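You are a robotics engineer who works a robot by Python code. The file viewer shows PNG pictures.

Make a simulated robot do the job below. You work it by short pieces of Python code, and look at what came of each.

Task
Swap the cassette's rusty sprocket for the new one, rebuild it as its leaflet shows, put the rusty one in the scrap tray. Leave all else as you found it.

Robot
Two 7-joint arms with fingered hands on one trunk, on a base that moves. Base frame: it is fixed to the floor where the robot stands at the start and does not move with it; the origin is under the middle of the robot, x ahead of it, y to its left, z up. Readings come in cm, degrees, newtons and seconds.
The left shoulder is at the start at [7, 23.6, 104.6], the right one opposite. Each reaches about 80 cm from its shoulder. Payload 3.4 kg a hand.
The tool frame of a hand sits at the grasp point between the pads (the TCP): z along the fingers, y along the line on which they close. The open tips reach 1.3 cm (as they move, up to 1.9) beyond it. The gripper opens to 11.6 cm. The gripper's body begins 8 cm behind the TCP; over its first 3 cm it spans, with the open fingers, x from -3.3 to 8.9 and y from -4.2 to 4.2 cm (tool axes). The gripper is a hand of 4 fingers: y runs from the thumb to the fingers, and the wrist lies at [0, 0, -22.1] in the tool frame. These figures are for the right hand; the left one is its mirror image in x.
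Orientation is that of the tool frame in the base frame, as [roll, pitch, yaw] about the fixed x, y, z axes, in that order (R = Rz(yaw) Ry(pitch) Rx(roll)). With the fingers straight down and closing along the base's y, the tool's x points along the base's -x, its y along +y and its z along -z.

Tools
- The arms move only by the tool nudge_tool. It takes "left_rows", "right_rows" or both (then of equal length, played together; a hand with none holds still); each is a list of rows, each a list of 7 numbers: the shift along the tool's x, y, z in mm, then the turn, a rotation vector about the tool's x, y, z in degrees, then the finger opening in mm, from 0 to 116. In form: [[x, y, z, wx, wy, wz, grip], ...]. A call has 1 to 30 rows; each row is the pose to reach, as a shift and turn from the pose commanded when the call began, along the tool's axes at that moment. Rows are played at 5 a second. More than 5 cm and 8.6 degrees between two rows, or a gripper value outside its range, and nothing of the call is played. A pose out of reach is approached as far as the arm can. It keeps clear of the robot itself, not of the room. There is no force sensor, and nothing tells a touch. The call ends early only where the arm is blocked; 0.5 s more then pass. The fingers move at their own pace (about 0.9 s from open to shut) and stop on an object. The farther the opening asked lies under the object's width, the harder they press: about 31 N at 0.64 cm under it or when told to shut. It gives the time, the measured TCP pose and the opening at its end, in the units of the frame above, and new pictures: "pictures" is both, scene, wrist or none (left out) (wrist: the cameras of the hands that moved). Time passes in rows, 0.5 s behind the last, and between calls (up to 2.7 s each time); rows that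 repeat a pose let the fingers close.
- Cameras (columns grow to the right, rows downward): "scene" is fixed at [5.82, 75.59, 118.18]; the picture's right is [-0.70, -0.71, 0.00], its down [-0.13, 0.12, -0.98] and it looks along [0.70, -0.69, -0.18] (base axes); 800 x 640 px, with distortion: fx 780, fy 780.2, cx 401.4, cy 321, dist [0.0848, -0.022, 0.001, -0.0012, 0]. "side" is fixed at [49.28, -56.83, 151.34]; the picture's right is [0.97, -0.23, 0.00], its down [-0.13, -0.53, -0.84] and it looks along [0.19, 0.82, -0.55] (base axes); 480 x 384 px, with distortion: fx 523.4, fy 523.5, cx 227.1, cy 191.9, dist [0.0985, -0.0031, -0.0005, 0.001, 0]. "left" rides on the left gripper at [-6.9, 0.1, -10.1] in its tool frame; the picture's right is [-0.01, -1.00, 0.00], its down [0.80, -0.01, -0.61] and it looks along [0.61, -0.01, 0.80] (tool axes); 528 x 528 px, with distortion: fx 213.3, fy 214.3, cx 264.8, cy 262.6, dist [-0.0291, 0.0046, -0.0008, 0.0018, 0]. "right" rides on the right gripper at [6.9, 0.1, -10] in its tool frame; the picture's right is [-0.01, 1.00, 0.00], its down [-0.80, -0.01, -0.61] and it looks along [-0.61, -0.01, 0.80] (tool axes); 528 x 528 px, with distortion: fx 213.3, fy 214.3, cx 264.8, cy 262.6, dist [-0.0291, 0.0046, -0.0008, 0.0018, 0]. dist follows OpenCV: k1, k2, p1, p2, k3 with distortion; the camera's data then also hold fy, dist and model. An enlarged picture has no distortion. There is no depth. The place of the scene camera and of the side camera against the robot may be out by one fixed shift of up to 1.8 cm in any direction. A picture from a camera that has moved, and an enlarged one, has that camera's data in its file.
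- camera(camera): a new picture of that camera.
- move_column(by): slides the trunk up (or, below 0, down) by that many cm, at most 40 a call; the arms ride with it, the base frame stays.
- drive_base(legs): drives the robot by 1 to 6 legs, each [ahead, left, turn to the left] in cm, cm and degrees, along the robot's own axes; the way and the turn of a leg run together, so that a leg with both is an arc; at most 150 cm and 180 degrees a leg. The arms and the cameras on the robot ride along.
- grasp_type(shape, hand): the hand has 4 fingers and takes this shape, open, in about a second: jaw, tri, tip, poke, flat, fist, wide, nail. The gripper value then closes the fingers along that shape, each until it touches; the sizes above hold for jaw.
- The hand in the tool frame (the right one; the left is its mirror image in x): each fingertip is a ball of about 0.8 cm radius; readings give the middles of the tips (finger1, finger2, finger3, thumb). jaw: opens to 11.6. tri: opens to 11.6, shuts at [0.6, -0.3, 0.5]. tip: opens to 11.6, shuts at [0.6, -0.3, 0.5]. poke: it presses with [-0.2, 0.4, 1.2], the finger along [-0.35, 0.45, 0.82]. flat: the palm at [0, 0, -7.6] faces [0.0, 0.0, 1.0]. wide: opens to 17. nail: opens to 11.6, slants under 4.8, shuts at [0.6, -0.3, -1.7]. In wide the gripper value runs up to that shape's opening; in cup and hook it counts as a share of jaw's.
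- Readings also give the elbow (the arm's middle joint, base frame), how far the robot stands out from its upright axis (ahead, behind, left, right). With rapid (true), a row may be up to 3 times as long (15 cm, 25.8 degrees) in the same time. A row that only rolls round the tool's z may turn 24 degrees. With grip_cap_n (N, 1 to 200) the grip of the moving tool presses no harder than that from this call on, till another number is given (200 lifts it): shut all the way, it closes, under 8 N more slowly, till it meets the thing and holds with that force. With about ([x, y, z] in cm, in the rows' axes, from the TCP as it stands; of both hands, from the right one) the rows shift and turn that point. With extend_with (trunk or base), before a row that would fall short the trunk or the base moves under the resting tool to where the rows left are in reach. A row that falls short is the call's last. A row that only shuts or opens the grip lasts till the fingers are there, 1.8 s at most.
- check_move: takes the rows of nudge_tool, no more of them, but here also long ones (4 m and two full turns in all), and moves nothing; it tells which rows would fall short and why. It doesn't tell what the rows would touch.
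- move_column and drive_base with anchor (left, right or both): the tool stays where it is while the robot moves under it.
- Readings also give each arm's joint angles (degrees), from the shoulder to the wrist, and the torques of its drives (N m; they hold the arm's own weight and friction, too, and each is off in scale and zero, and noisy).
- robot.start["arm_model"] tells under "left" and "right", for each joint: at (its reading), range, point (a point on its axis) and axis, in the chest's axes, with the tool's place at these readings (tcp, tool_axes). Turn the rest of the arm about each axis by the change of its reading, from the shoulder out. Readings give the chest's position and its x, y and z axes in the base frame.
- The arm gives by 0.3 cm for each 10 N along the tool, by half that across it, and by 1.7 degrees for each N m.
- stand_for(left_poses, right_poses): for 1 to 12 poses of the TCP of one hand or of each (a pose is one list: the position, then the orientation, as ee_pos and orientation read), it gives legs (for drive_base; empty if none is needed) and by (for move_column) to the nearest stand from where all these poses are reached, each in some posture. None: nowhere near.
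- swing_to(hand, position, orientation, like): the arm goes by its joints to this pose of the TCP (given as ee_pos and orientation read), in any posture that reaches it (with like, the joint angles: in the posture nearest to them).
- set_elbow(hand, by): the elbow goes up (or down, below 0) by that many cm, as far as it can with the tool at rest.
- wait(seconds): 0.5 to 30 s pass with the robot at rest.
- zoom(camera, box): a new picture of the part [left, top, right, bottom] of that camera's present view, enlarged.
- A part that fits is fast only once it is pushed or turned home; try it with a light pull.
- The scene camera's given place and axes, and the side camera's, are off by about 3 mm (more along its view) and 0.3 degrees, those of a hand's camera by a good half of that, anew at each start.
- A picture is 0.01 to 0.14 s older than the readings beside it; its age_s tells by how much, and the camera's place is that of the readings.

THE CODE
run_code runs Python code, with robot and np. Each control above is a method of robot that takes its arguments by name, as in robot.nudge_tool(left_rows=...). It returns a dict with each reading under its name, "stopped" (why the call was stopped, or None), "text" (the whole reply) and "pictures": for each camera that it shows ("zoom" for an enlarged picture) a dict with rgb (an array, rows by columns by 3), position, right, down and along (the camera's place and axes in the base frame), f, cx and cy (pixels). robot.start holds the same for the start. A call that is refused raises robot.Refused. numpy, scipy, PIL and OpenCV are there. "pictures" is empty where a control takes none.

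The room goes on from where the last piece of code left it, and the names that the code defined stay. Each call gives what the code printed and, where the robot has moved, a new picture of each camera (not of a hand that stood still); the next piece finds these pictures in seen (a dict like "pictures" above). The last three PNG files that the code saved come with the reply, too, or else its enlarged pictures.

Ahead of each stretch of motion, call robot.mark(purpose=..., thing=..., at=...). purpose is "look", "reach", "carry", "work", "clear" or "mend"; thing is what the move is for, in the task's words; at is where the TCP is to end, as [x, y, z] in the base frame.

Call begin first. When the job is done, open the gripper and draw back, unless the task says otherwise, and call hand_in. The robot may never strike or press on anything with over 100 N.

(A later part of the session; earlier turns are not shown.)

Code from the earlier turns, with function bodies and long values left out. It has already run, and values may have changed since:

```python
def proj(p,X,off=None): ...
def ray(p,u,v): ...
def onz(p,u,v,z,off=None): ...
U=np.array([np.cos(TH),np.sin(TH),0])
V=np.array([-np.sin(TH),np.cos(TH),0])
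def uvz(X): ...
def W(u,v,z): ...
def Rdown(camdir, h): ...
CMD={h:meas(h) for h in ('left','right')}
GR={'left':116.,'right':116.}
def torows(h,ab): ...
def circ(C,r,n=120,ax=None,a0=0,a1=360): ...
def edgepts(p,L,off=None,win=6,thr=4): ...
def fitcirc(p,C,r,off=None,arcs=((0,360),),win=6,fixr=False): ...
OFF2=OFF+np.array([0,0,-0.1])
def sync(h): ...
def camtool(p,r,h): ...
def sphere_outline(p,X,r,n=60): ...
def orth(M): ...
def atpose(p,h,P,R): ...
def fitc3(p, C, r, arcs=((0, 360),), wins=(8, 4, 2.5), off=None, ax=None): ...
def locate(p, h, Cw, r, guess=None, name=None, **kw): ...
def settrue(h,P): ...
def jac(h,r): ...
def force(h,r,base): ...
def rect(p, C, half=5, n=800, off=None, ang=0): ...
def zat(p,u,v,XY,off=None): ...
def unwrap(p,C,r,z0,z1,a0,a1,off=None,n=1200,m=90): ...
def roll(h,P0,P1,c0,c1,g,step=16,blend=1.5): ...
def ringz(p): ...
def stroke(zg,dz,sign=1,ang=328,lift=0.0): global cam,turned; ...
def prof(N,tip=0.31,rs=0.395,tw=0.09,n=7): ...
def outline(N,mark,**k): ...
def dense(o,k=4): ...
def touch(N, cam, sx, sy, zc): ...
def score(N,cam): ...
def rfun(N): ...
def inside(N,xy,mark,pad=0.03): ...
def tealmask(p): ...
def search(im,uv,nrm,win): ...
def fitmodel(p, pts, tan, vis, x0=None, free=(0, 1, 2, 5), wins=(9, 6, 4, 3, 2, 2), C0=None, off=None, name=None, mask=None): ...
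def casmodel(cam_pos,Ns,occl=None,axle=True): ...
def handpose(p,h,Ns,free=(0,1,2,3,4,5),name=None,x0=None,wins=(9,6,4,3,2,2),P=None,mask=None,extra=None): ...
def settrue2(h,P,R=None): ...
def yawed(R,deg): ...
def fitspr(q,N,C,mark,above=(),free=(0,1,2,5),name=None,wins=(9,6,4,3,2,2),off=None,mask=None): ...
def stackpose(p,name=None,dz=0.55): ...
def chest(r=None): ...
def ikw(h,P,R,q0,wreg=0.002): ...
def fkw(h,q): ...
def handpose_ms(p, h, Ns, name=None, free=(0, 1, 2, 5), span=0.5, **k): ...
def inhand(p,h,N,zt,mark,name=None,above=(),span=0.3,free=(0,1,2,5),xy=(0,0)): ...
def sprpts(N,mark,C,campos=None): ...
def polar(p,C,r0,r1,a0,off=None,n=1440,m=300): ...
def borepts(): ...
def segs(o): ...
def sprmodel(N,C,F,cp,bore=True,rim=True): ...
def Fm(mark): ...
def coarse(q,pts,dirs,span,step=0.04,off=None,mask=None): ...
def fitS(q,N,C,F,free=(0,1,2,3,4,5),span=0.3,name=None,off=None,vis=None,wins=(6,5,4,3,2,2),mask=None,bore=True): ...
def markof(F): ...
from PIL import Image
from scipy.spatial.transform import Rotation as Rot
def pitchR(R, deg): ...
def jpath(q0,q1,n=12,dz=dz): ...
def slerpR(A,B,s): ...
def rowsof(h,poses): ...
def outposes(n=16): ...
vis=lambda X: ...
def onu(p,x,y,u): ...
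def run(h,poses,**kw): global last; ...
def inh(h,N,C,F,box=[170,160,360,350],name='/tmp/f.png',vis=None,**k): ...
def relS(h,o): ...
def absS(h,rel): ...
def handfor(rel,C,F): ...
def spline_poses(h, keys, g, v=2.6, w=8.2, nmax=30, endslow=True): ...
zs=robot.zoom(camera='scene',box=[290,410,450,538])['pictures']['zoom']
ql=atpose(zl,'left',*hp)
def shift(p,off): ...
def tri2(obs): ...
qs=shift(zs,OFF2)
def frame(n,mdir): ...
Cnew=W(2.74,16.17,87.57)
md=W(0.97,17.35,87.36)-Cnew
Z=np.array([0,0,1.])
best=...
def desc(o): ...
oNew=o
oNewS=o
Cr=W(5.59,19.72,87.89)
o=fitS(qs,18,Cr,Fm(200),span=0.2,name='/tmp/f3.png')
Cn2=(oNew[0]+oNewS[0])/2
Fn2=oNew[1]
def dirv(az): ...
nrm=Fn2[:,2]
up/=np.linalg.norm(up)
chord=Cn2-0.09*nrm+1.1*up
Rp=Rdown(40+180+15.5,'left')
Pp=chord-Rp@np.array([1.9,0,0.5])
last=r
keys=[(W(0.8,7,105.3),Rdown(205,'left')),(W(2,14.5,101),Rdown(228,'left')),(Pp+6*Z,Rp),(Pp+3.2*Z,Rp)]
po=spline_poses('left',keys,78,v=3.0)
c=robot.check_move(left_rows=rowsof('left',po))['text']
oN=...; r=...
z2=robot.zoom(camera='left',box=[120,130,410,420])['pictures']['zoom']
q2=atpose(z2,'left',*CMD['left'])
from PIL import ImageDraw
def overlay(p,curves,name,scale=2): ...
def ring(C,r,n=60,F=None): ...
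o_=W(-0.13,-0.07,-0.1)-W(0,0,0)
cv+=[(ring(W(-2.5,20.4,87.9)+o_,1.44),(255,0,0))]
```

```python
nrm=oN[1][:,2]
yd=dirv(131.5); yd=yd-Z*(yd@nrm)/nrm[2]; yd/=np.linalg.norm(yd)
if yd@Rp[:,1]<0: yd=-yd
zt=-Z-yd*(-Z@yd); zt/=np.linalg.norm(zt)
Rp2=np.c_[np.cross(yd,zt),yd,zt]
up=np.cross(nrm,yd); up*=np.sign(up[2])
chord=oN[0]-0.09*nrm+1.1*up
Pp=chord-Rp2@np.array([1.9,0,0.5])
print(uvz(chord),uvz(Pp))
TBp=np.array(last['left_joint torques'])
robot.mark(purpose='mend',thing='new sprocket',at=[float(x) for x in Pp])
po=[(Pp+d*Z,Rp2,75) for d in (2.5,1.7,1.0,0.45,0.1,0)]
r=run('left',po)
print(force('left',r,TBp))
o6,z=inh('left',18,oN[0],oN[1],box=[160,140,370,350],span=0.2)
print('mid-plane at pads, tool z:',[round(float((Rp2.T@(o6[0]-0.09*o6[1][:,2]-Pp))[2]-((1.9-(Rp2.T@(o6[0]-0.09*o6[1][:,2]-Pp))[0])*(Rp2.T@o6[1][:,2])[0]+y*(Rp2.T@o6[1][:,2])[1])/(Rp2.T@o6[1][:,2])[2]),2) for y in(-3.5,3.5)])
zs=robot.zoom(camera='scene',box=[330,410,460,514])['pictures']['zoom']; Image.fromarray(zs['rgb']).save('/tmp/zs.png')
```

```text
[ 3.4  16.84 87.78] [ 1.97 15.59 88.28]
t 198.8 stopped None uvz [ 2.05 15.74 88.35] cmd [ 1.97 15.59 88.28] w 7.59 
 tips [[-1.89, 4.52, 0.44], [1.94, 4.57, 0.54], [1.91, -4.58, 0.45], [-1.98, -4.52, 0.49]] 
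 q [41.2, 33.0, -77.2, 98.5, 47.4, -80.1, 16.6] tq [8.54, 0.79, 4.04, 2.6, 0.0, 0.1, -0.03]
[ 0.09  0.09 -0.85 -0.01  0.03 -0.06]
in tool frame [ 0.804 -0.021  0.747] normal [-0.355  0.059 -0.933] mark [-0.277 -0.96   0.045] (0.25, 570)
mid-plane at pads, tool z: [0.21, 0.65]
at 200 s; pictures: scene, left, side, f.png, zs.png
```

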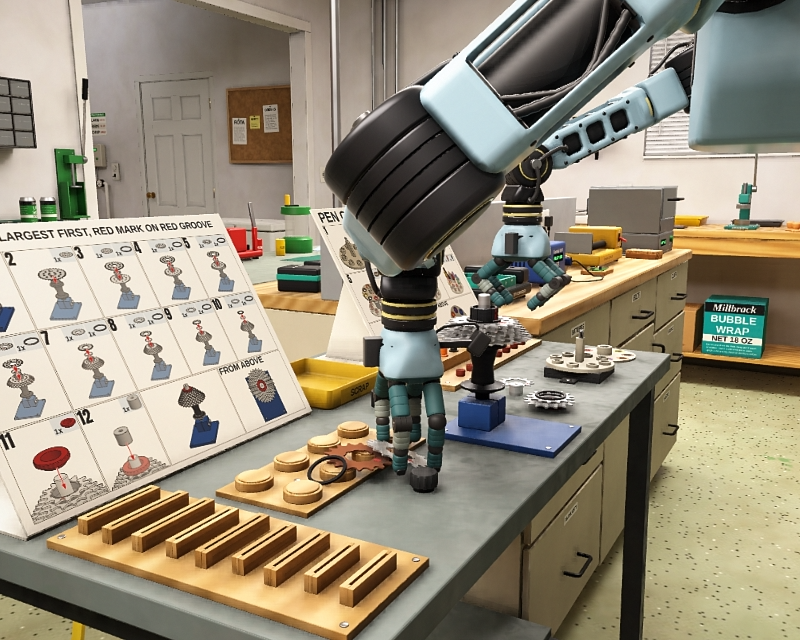

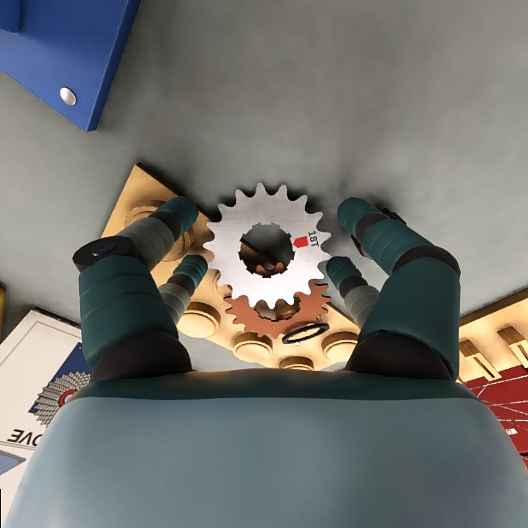

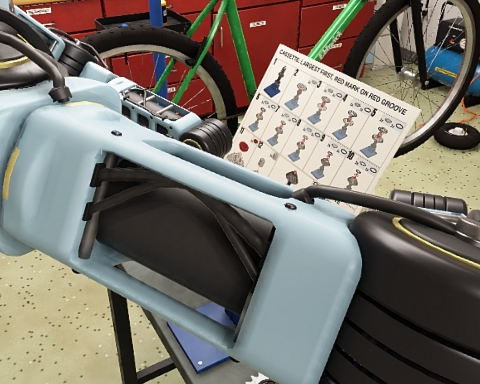

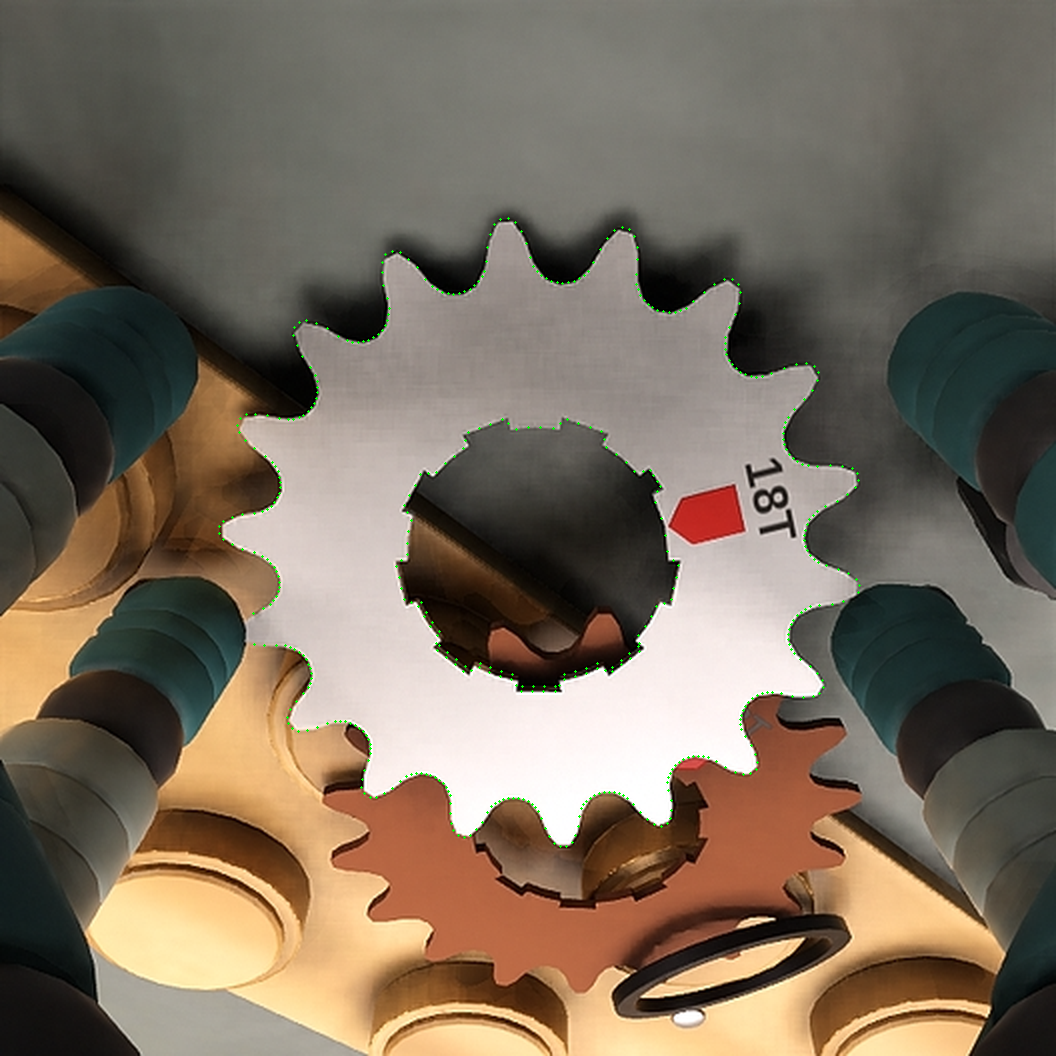

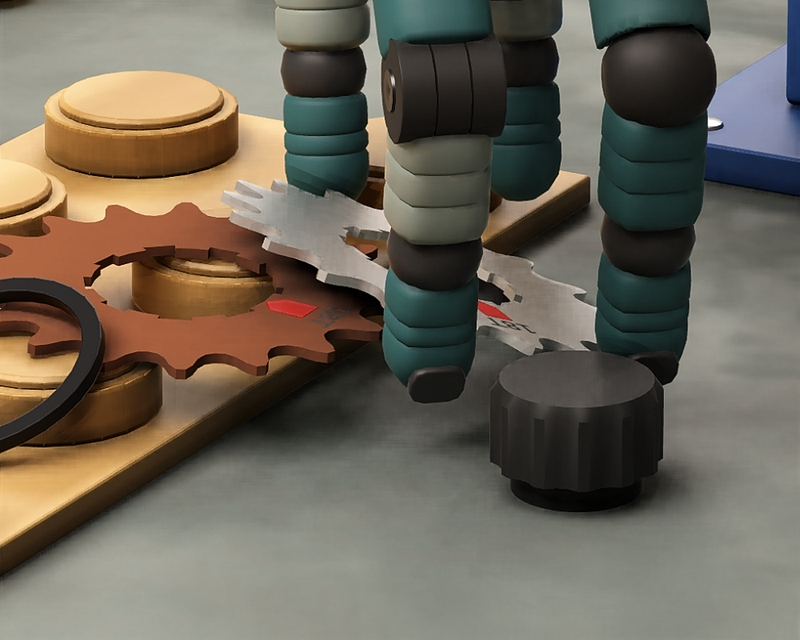

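```python
zs=robot.zoom(camera='scene',box=[330,410,460,514])['pictures']['zoom']
qs=shift(zs,OFF2)
os_=fitS(qs,18,oNewS[0],oNewS[1],span=0.1,name='/tmp/f2.png',mask=tealmask(zs)); desc(os_)
o7,z=inh('left',18,oN[0],oN[1],box=[160,140,370,350],span=0.2); desc(o7)
o8,z=inh('left',18,o6[0],o6[1],box=[160,140,370,350],span=0.2); desc(o8)
```

```text
C [ 2.28 16.81 87.84] tilt 20.8 down az(uv) 223 mark az(base) 162.7 (0.51, 312)
in tool frame [ 0.796 -0.017  0.731] normal [-0.355  0.058 -0.933] mark [-0.277 -0.96   0.045] (0.26, 570)
C [ 2.56 16.12 87.55] tilt 21.0 down az(uv) 229 mark az(base) 163.1 (0.26, 570)
in tool frame [ 0.796 -0.017  0.73 ] normal [-0.355  0.058 -0.933] mark [-0.277 -0.96   0.046] (0.26, 570)
C [ 2.56 16.12 87.55] tilt 21.0 down az(uv) 228 mark az(base) 163.1 (0.26, 570)
at 200 s; pictures: f2.png, f.png
```

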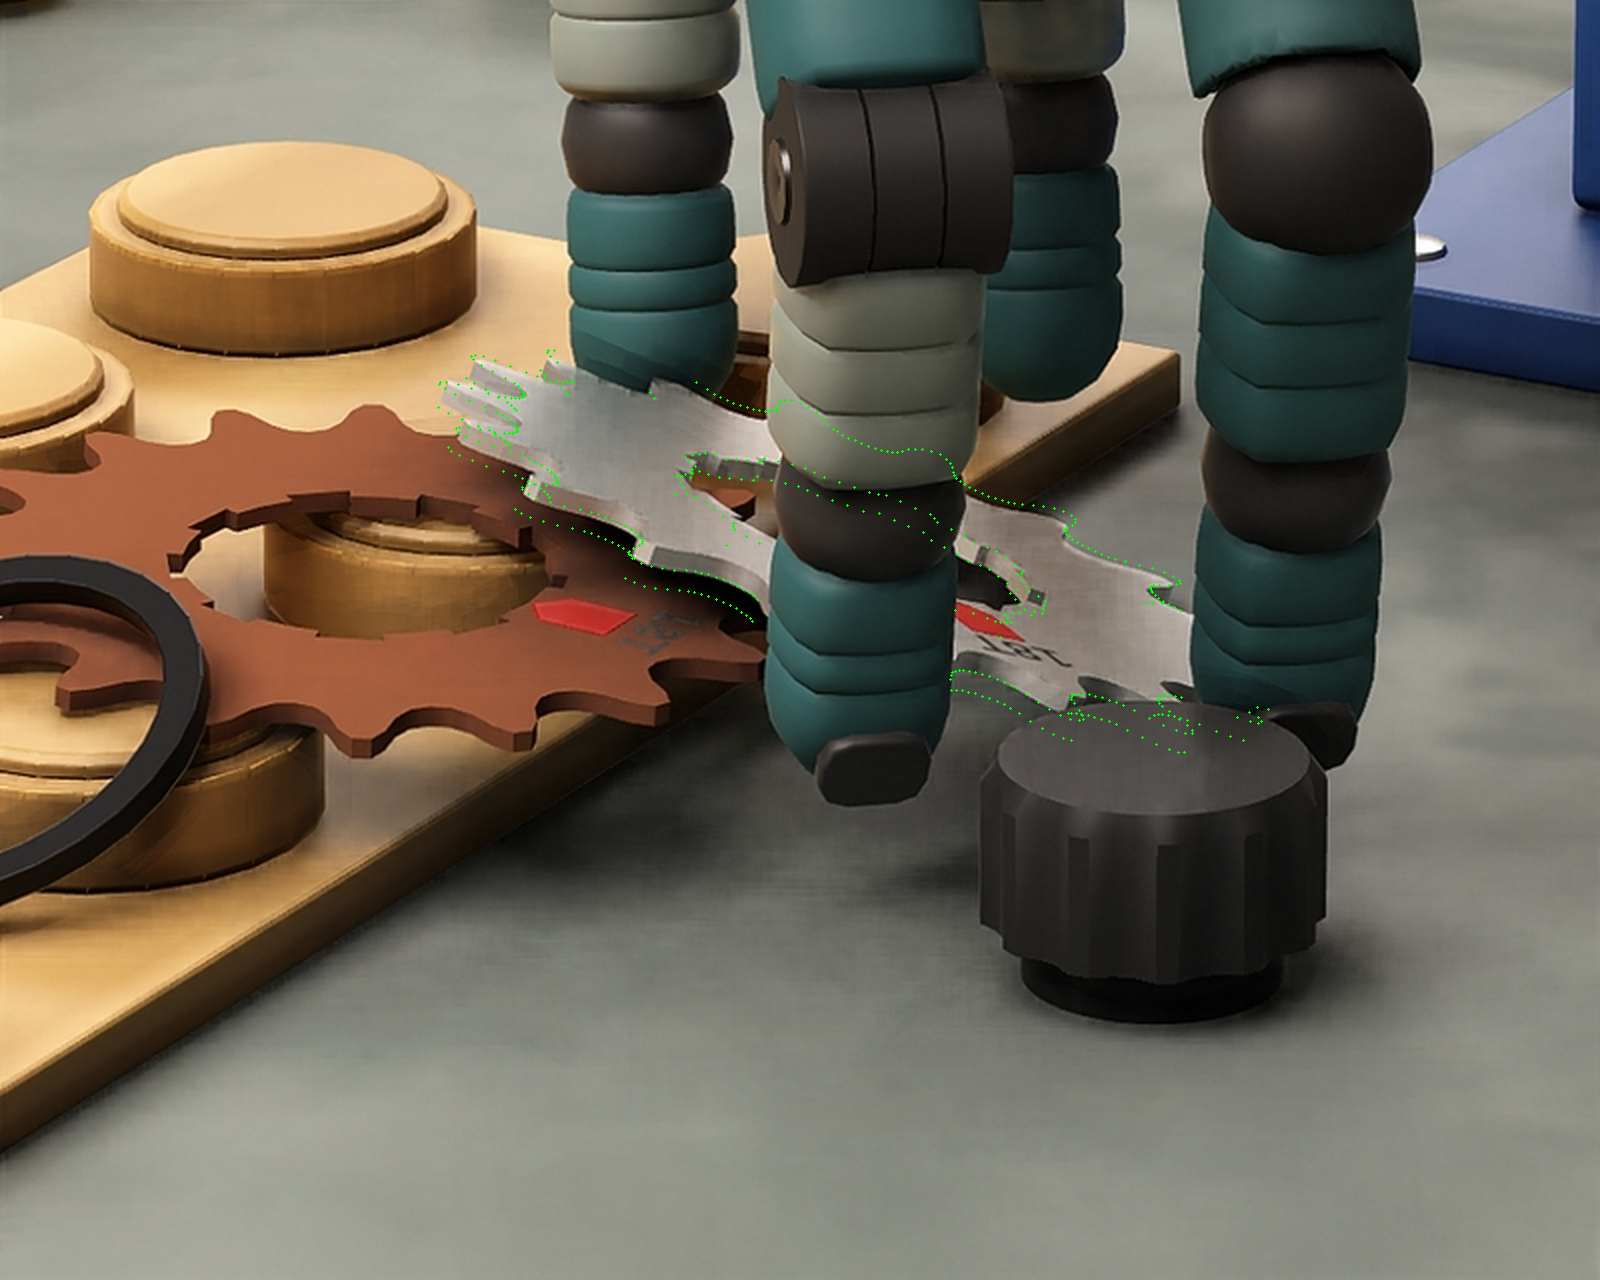

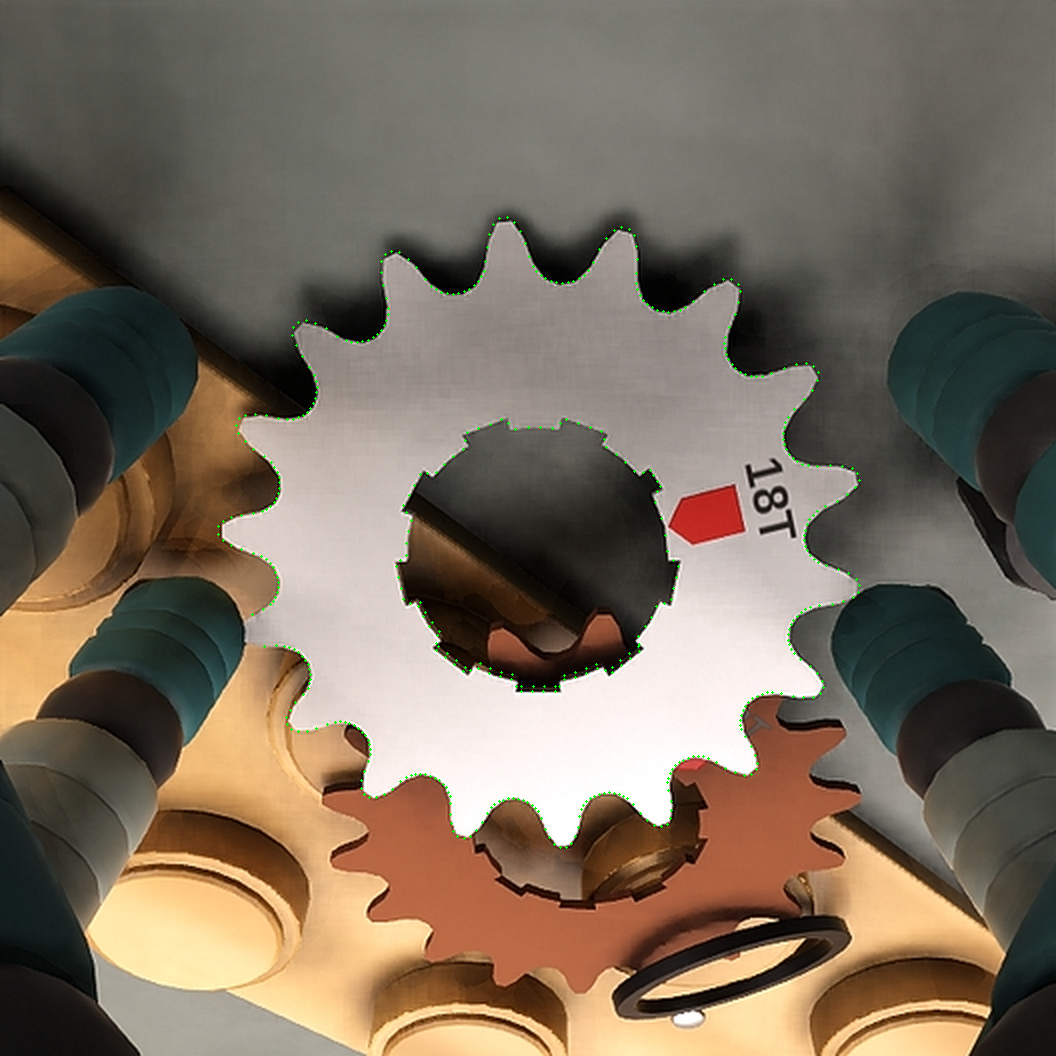

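```python
# roll about tool x so that the -y pad rises
dR=Rot.from_rotvec([np.radians(2.4),0,0]).as_matrix()
piv=np.array([1.9,4.5,0.5])
print((dR@(np.array([1.9,-4.5,0.5])-piv)+piv))
Rp3=Rp2@dR; Pp3=Pp+Rp2@(piv-dR@piv)+Rp2@np.array([0,0,0.05])
robot.mark(purpose='mend',thing='new sprocket',at=[float(x) for x in Pp3])
r=run('left',[(Pp3,Rp3,75),(Pp3,Rp3,75),(Pp3,Rp3,64),(Pp3,Rp3,64),(Pp3,Rp3,64)],grip_cap_n=8)
o9,z=inh('left',18,o8[0],o8[1],box=[160,140,370,350],span=0.2)
def padz(h,o,xs=(1.9,),ys=(-3.5,3.5)):
    Pc,Rc=CMD[h]; c=Rc.T@(o[0]-0.09*o[1][:,2]-Pc); n=Rc.T@o[1][:,2]
    return [round(float(c[2]-((x-c[0])*n[0]+(y-c[1])*n[1])/n[2]),2) for x in xs for y in ys]
print(padz('left',o9))
```

```text
[ 1.9   -4.492  0.123]
t 202.1 stopped None uvz [ 2.04 15.65 88.56] cmd [ 1.99 15.57 88.42] w 6.3 
 tips [[-1.85, 3.98, 0.43], [1.9, 3.97, 0.45], [1.91, -3.92, 0.59], [-1.85, -3.98, 0.36]] 
 q [42.2, 31.3, -77.2, 96.8, 48.7, -82.8, 16.2] tq [9.18, 0.78, 4.12, 2.7, 0.03, 0.02, -0.01]
in tool frame [0.951 0.118 0.816] normal [-0.371 -0.041 -0.928] mark [-0.269 -0.951  0.15 ] (0.53, 163)
[0.69, 0.38]
at 202 s; pictures: scene, left, side, f.png
```

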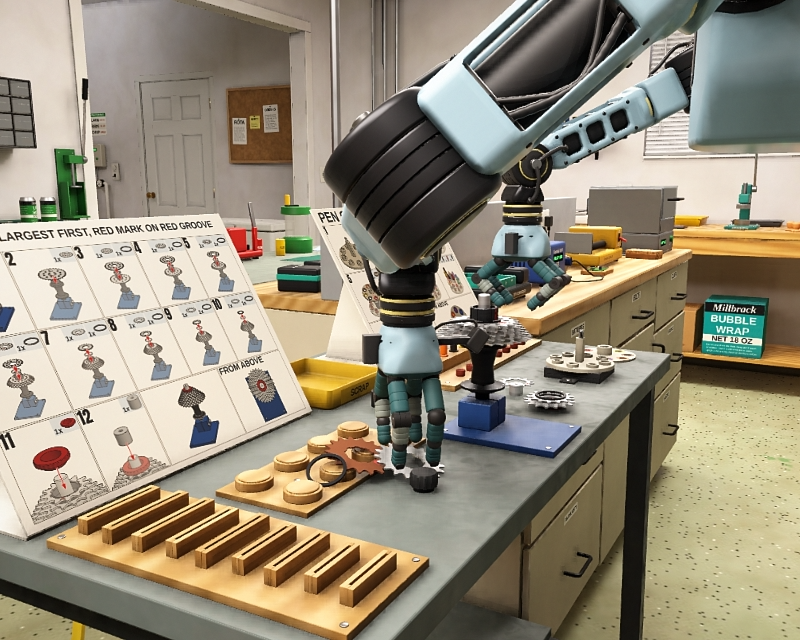

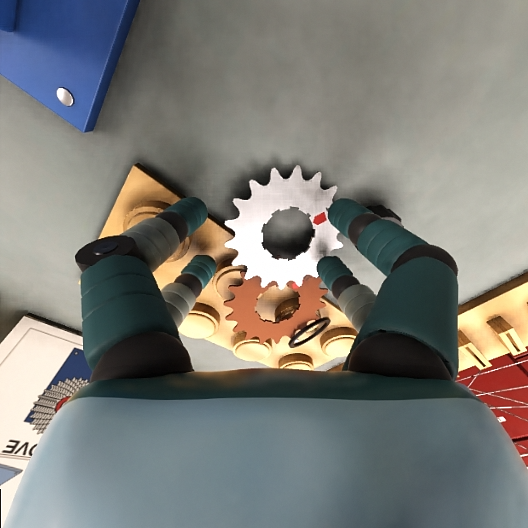

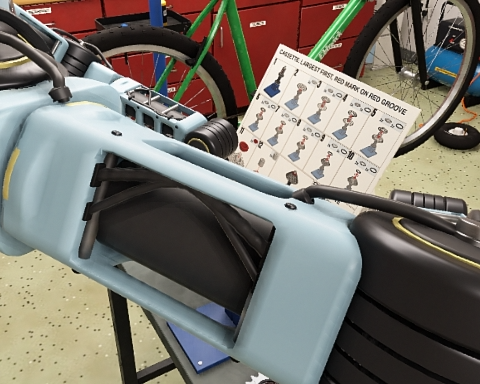

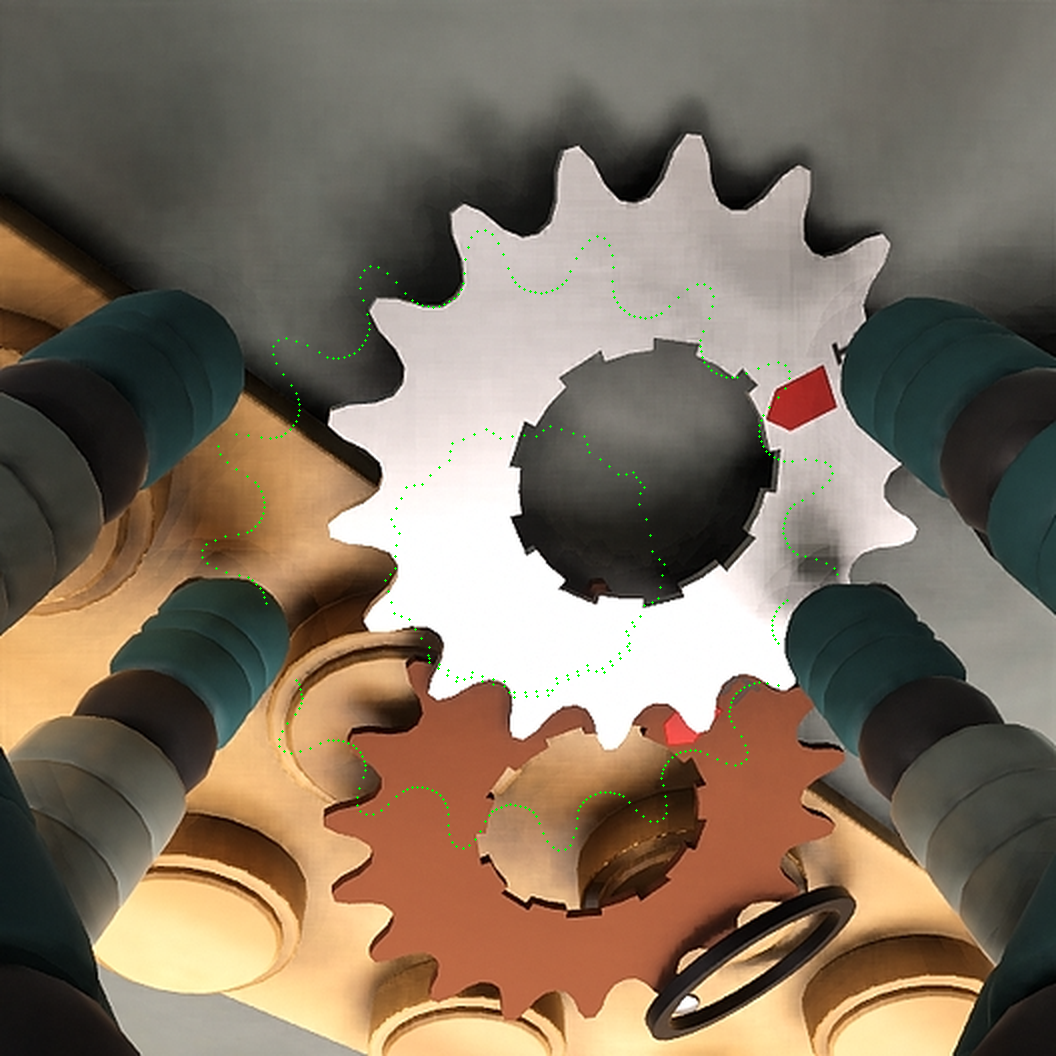

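```python
zs=robot.zoom(camera='scene',box=[295,405,465,541])['pictures']['zoom']; qs=shift(zs,OFF2)
z=robot.zoom(camera='left',box=[160,140,370,350])['pictures']['zoom']; q=atpose(z,'left',*CMD['left'])
def search(q,N,px,zs_,tilts,azs,mpx,mask=None,name='/tmp/f.png'):
    best=None
    for zz in zs_:
        C=onz(q,px[0],px[1],zz); md=onz(q,mpx[0],mpx[1],zz)-C
        for t in tilts:
            for az in (azs if t>0 else azs[:1]):
                n=np.cos(np.radians(t))*Z+np.sin(np.radians(t))*dirv(az)
                # mark direction on that plane
                o_=np.array(q['position']); d=ray(q,*mpx); d=d[1] if isinstance(d,tuple) else d
                M=o_+d*((C-o_)@n)/(d@n)
                o=fitS(q,N,C,frame(n,M-C),span=0.1,mask=mask)
                sc=o[3]/o[2]
                if best is None or sc>best[0]: best=(sc,o)
    o=fitS(q,N,best[1][0],best[1][1],span=0.05,name=name,mask=mask); desc(o); return o
oN=search(q,18,(645/2,472/2),(86.6,87.0),(8,15),(170,200,230),(800/2,398/2),mask=tealmask(z))
oR=search(q,18,(590/2,820/2),(87.6,88.0),(15,25),(170,200),(690/2,722/2),mask=tealmask(z),name='/tmp/f2.png')
Image.fromarray(zs['rgb']).save('/tmp/zs.png')
```

```text
Traceback (most recent call last):
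  File "code122", line 18, in <module>
    oN=search(q,18,(645/2,472/2),(86.6,87.0),(8,15),(170,200,230),(800/2,398/2),mask=tealmask(z))
  File "code122", line 14, in search
    o=fitS(q,N,C,frame(n,M-C),span=0.1,mask=mask)
  File "code93", line 37, in fitS
    x,res,n=fitmodel(q,pts,tan,v,None,free,wins if k==0 else wins[-3:],C,off,name if k else None,mask)
            ~~~~~~~~^^^^^^^^^^^^^^^^^^^^^^^^^^^^^^^^^^^^^^^^^^^^^^^^^^^^^^^^^^^^^^^^^^^^^^^^^^^^^^^^^^
  File "code68", line 26, in fitmodel
    E,g=search(im,uv[ok],nr[ok],w_);X=pts[ok][g];E=E[g];n_=nr[ok][g]
        ~~~~~~^^^^^^^^^^^^^^^^^^^^^
TypeError: search() missing 3 required positional arguments: 'tilts', 'azs', and 'mpx'
at 202 s; pictures: 392_zoom.png, 393_zoom.png
```

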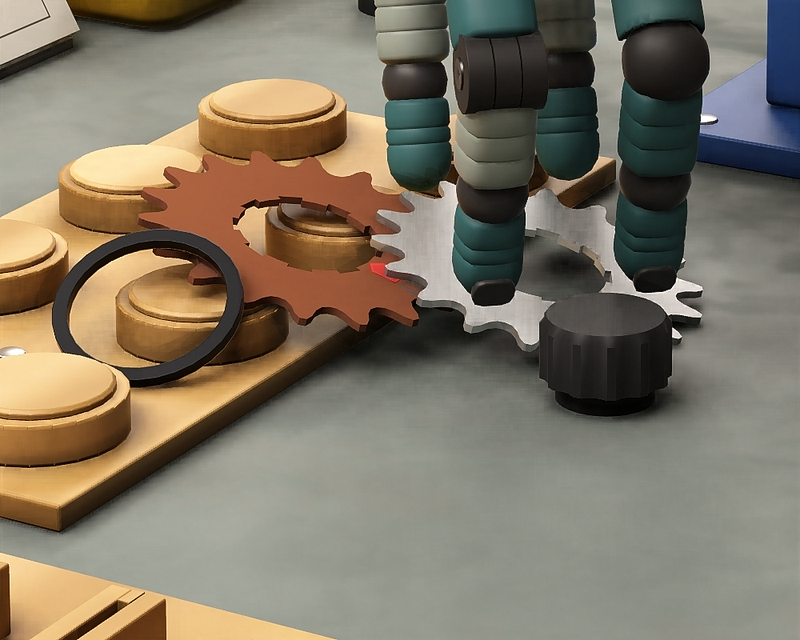

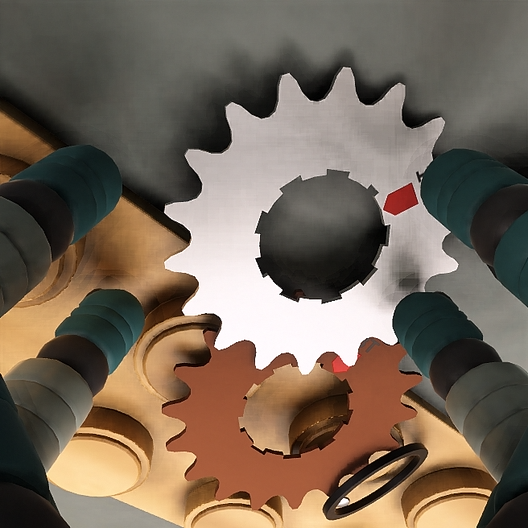

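```python
import gc, types, dis
findS=search
old=[f for f in gc.get_objects() if isinstance(f,types.FunctionType) and f.__name__=='search' and f.__code__.co_filename.startswith('code')]
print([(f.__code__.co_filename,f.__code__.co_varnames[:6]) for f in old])
def names(co):
    s=set(co.co_names)
    for c in co.co_consts:
        if isinstance(c,types.CodeType): s|=names(c)
    return s
mine={'run','ring','frame','shift','desc','overlay','inh','S','Z','Rs','Ps','R0','R1','R2','R4','cs','out','vis','rel','dz','mid','up','best','idx','cost','n','q','z','search','dirv','padz','tri2','onu','poses','keys','po','chord','nrm','piv','dR','names','old','rowsof','a','b','c','o','r','s','P','R','cv','md','am','ps','pd','pl','pr'}
for k,f in list(globals().items()):
    if isinstance(f,types.FunctionType) and f.__code__.co_filename.startswith('code') and int(f.__code__.co_filename[4:])<95:
        u=names(f.__code__)&mine
        if u: print(k,f.__code__.co_filename,u)
import linecache
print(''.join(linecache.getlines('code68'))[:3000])
```

```text
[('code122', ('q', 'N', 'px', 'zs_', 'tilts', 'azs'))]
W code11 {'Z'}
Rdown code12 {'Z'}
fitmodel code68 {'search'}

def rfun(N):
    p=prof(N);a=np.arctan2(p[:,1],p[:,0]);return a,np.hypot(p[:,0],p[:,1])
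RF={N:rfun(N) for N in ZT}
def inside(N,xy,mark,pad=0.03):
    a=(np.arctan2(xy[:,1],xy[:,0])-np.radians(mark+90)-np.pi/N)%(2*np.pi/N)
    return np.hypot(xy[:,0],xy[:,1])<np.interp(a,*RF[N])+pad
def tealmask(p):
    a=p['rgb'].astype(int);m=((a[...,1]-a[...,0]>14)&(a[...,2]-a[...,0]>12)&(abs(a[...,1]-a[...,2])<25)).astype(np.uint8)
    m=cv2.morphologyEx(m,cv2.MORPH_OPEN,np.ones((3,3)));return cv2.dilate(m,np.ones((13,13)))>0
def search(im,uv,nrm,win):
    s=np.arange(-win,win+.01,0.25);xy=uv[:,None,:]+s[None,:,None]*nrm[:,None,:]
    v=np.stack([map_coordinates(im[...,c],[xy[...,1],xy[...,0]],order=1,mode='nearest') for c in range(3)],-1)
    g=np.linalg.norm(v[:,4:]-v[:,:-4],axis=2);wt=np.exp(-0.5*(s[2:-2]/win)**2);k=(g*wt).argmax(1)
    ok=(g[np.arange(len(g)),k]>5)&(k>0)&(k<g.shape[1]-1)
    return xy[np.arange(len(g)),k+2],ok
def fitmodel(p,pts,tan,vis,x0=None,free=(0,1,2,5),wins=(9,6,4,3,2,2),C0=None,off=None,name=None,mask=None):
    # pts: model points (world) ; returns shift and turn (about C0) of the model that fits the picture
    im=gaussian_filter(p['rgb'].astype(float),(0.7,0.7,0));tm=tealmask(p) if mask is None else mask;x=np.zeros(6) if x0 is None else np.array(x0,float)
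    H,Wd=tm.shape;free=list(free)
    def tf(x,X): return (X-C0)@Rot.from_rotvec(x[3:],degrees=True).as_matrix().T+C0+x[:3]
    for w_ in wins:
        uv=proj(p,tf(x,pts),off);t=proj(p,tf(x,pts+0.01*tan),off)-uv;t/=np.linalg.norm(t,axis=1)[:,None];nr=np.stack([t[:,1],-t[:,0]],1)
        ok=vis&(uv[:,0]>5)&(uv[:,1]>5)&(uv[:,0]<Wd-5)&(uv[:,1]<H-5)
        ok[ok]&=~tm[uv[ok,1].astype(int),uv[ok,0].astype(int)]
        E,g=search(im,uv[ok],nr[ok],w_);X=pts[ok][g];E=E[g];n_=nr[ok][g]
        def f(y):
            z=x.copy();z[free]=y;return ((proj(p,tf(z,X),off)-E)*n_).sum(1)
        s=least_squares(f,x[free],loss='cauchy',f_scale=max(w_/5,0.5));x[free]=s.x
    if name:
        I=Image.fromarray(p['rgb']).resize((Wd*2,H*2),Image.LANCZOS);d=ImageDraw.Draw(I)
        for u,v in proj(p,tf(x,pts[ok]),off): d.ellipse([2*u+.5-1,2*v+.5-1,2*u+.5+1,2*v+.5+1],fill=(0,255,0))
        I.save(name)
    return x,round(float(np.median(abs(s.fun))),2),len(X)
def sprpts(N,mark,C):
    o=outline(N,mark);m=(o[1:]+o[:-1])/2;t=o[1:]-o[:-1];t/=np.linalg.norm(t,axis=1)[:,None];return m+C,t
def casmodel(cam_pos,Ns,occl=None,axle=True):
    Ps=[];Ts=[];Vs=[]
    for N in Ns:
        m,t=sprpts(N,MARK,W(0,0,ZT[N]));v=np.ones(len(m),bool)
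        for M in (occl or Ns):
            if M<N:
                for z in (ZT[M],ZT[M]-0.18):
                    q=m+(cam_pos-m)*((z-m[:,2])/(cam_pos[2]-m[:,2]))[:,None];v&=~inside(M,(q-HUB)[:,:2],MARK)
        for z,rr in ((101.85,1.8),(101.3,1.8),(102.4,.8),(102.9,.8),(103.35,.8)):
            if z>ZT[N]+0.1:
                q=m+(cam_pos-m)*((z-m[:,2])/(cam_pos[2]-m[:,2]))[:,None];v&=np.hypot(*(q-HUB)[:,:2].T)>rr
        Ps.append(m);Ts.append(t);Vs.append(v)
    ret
at 202 s; pictures: none, as the robot has not moved
```

```python
src=''.join(linecache.getlines('code68'))
exec(src[src.index('def search('):src.index('def fitmodel(')])
oN=findS(q,18,(645/2,472/2),(86.6,87.0),(8,15),(170,200,230),(800/2,398/2),mask=tealmask(z))
oR=findS(q,18,(590/2,820/2),(87.6,88.0),(15,25),(170,200),(690/2,722/2),mask=tealmask(z),name='/tmp/f2.png')
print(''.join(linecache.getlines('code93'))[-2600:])
```

```text
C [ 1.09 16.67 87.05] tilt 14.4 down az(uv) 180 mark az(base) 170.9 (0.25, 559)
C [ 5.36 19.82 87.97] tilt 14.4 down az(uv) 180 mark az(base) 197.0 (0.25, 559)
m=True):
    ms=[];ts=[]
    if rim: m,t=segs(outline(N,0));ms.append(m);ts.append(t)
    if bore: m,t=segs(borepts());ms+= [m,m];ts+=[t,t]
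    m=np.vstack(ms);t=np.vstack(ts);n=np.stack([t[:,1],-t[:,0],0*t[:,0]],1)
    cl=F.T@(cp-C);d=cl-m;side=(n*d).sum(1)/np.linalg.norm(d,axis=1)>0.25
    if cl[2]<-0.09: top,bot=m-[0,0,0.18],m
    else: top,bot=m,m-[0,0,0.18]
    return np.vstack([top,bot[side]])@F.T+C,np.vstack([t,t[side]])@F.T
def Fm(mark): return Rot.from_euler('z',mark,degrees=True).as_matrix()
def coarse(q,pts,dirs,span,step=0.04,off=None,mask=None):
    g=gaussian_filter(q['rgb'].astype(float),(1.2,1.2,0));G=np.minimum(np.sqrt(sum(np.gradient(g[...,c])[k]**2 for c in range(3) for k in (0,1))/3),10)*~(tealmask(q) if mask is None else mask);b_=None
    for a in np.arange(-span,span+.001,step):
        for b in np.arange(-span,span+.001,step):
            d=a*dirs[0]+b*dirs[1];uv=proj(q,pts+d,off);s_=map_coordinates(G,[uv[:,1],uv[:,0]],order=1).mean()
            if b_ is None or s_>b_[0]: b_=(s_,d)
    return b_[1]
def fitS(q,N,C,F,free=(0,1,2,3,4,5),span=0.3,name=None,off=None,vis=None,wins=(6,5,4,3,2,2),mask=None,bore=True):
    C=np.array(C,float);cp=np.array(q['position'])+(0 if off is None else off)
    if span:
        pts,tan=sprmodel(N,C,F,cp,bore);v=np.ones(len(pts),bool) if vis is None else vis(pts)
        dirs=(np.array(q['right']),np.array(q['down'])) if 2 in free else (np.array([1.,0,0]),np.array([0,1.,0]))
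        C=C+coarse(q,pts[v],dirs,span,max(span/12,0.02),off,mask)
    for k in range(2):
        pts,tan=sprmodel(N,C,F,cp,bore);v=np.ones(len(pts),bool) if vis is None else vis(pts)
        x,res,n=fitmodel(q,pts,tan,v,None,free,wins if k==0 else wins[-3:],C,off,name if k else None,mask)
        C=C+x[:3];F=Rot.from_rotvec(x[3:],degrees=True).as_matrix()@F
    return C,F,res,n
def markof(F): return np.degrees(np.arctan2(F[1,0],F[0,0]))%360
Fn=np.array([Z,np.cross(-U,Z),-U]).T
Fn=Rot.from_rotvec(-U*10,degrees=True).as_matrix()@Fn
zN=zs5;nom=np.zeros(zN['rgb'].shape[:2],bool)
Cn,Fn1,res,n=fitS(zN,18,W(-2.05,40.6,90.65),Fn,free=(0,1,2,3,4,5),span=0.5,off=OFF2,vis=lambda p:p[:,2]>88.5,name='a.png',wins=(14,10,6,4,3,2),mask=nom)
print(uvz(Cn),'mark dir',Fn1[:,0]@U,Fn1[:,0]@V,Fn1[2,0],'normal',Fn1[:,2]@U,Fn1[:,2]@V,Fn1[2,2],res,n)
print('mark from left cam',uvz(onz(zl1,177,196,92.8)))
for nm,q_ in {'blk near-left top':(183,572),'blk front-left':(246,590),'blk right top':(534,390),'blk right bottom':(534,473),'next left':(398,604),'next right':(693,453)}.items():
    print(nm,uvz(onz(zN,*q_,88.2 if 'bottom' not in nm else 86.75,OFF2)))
at 202 s; pictures: f.png, f2.png
```

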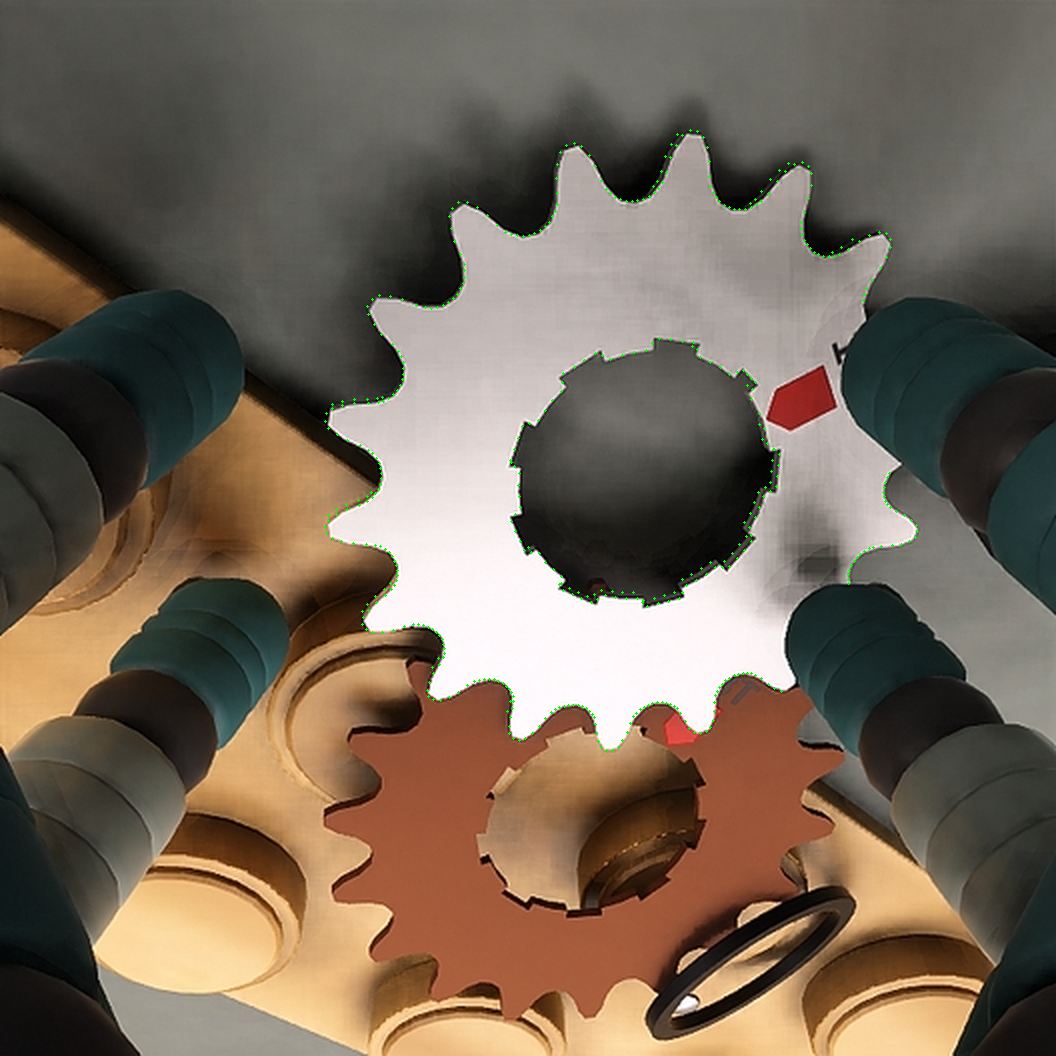

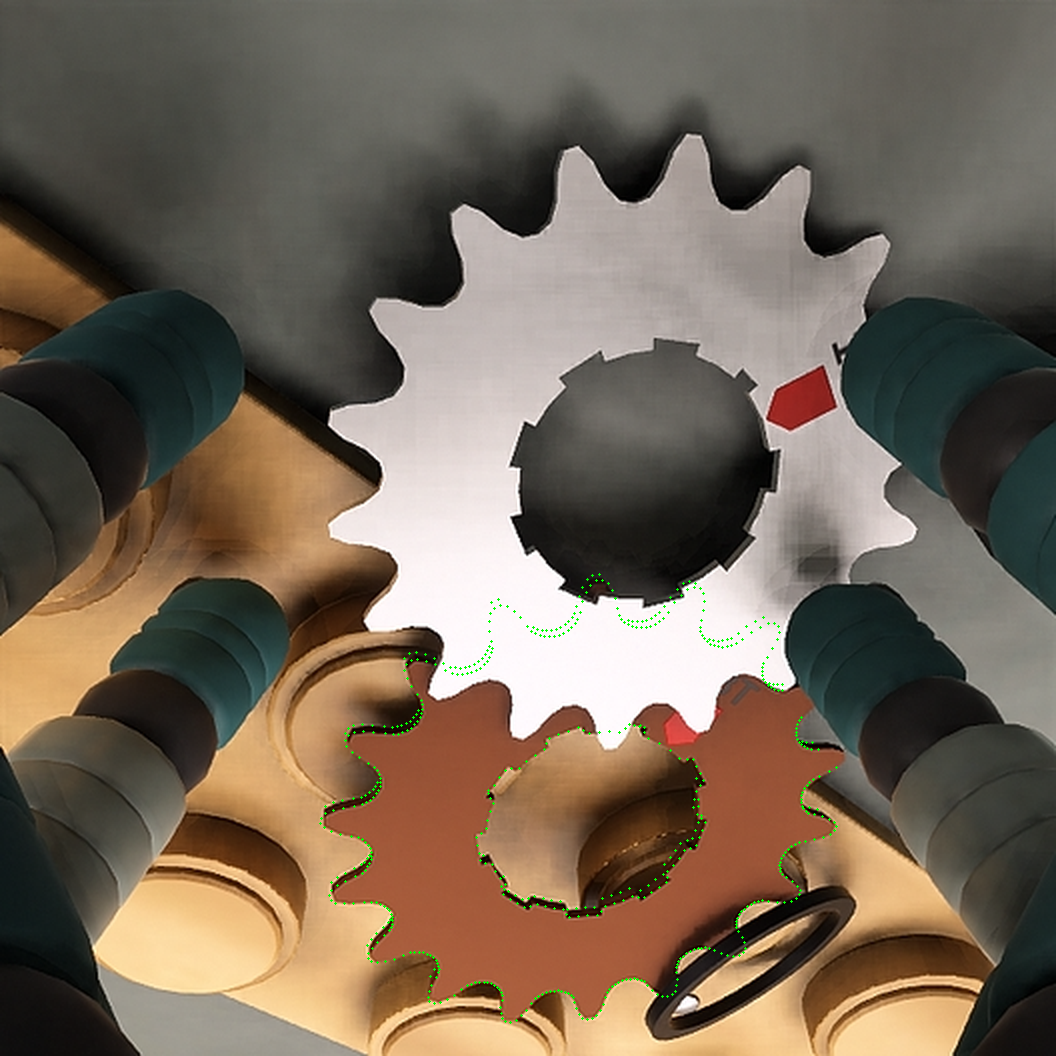

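```python
def tiltR(R,az,deg):
    # lean the hand's top toward azimuth az (table frame) by deg
    ax=np.cross(Z,dirv(az)); return Rot.from_rotvec(ax*np.radians(deg)).as_matrix()@R
RU=Rdown(195.5,'left')
Rt=tiltR(RU,180,27)
fp=np.array([-1.9,0,0.5])
B0=oN[0]+np.array([0,0,1.7])
Pt=B0-Rt@fp
print(uvz(Pt))
P0_,R0_=CMD['left']
robot.mark(purpose='mend',thing='new sprocket',at=[float(x) for x in Pt])
po=[(P0_+0.9*Z,R0_,64),(P0_+1.9*Z,slerpR(R0_,Rt,0.06),64)]
for s,g in zip((0.2,0.36,0.52,0.68,0.84,0.95,1),(50,30,10,0,0,0,0)):
    po.append((P0_*(1-s)+Pt*s+Z*(2.5*(1-s)+1.0*np.sin(np.pi*s)),slerpR(R0_,Rt,s),g))
c=robot.check_move(left_rows=rowsof('left',po))['text']; print(c[:80])
if c.startswith('every'):
    r=run('left',po)
    o9,z=inh('left',18,oN[0],oN[1],box=[150,110,380,340],span=0.3); desc(o9)
```

```text
[ 2.56 16.67 90.06]
every row is in reach
left fingertips at the last pose, as now bent (base frame)
t 204.5 stopped None uvz [ 2.61 16.82 90.24] cmd [ 2.56 16.67 90.06] w 0.0 
 tips [[-1.88, 0.66, 0.54], [1.87, 0.58, 0.62], [1.9, -0.84, 0.41], [-1.85, -0.71, 0.49]] 
 q [44.8, 41.2, -93.7, 115.2, 16.1, -74.1, -1.1] tq [8.06, 0.89, 3.88, 2.92, -0.27, 0.02, -0.01]
in tool frame [-2.566  0.023  2.015] normal [ 0.215  0.001 -0.977] mark [-0.893 -0.404 -0.197] (0.26, 438)
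C [ 1.19 16.65 87.1 ] tilt 14.6 down az(uv) 180 mark az(base) 171.0 (0.26, 438)
at 204 s; pictures: scene, left, side, f.png
```

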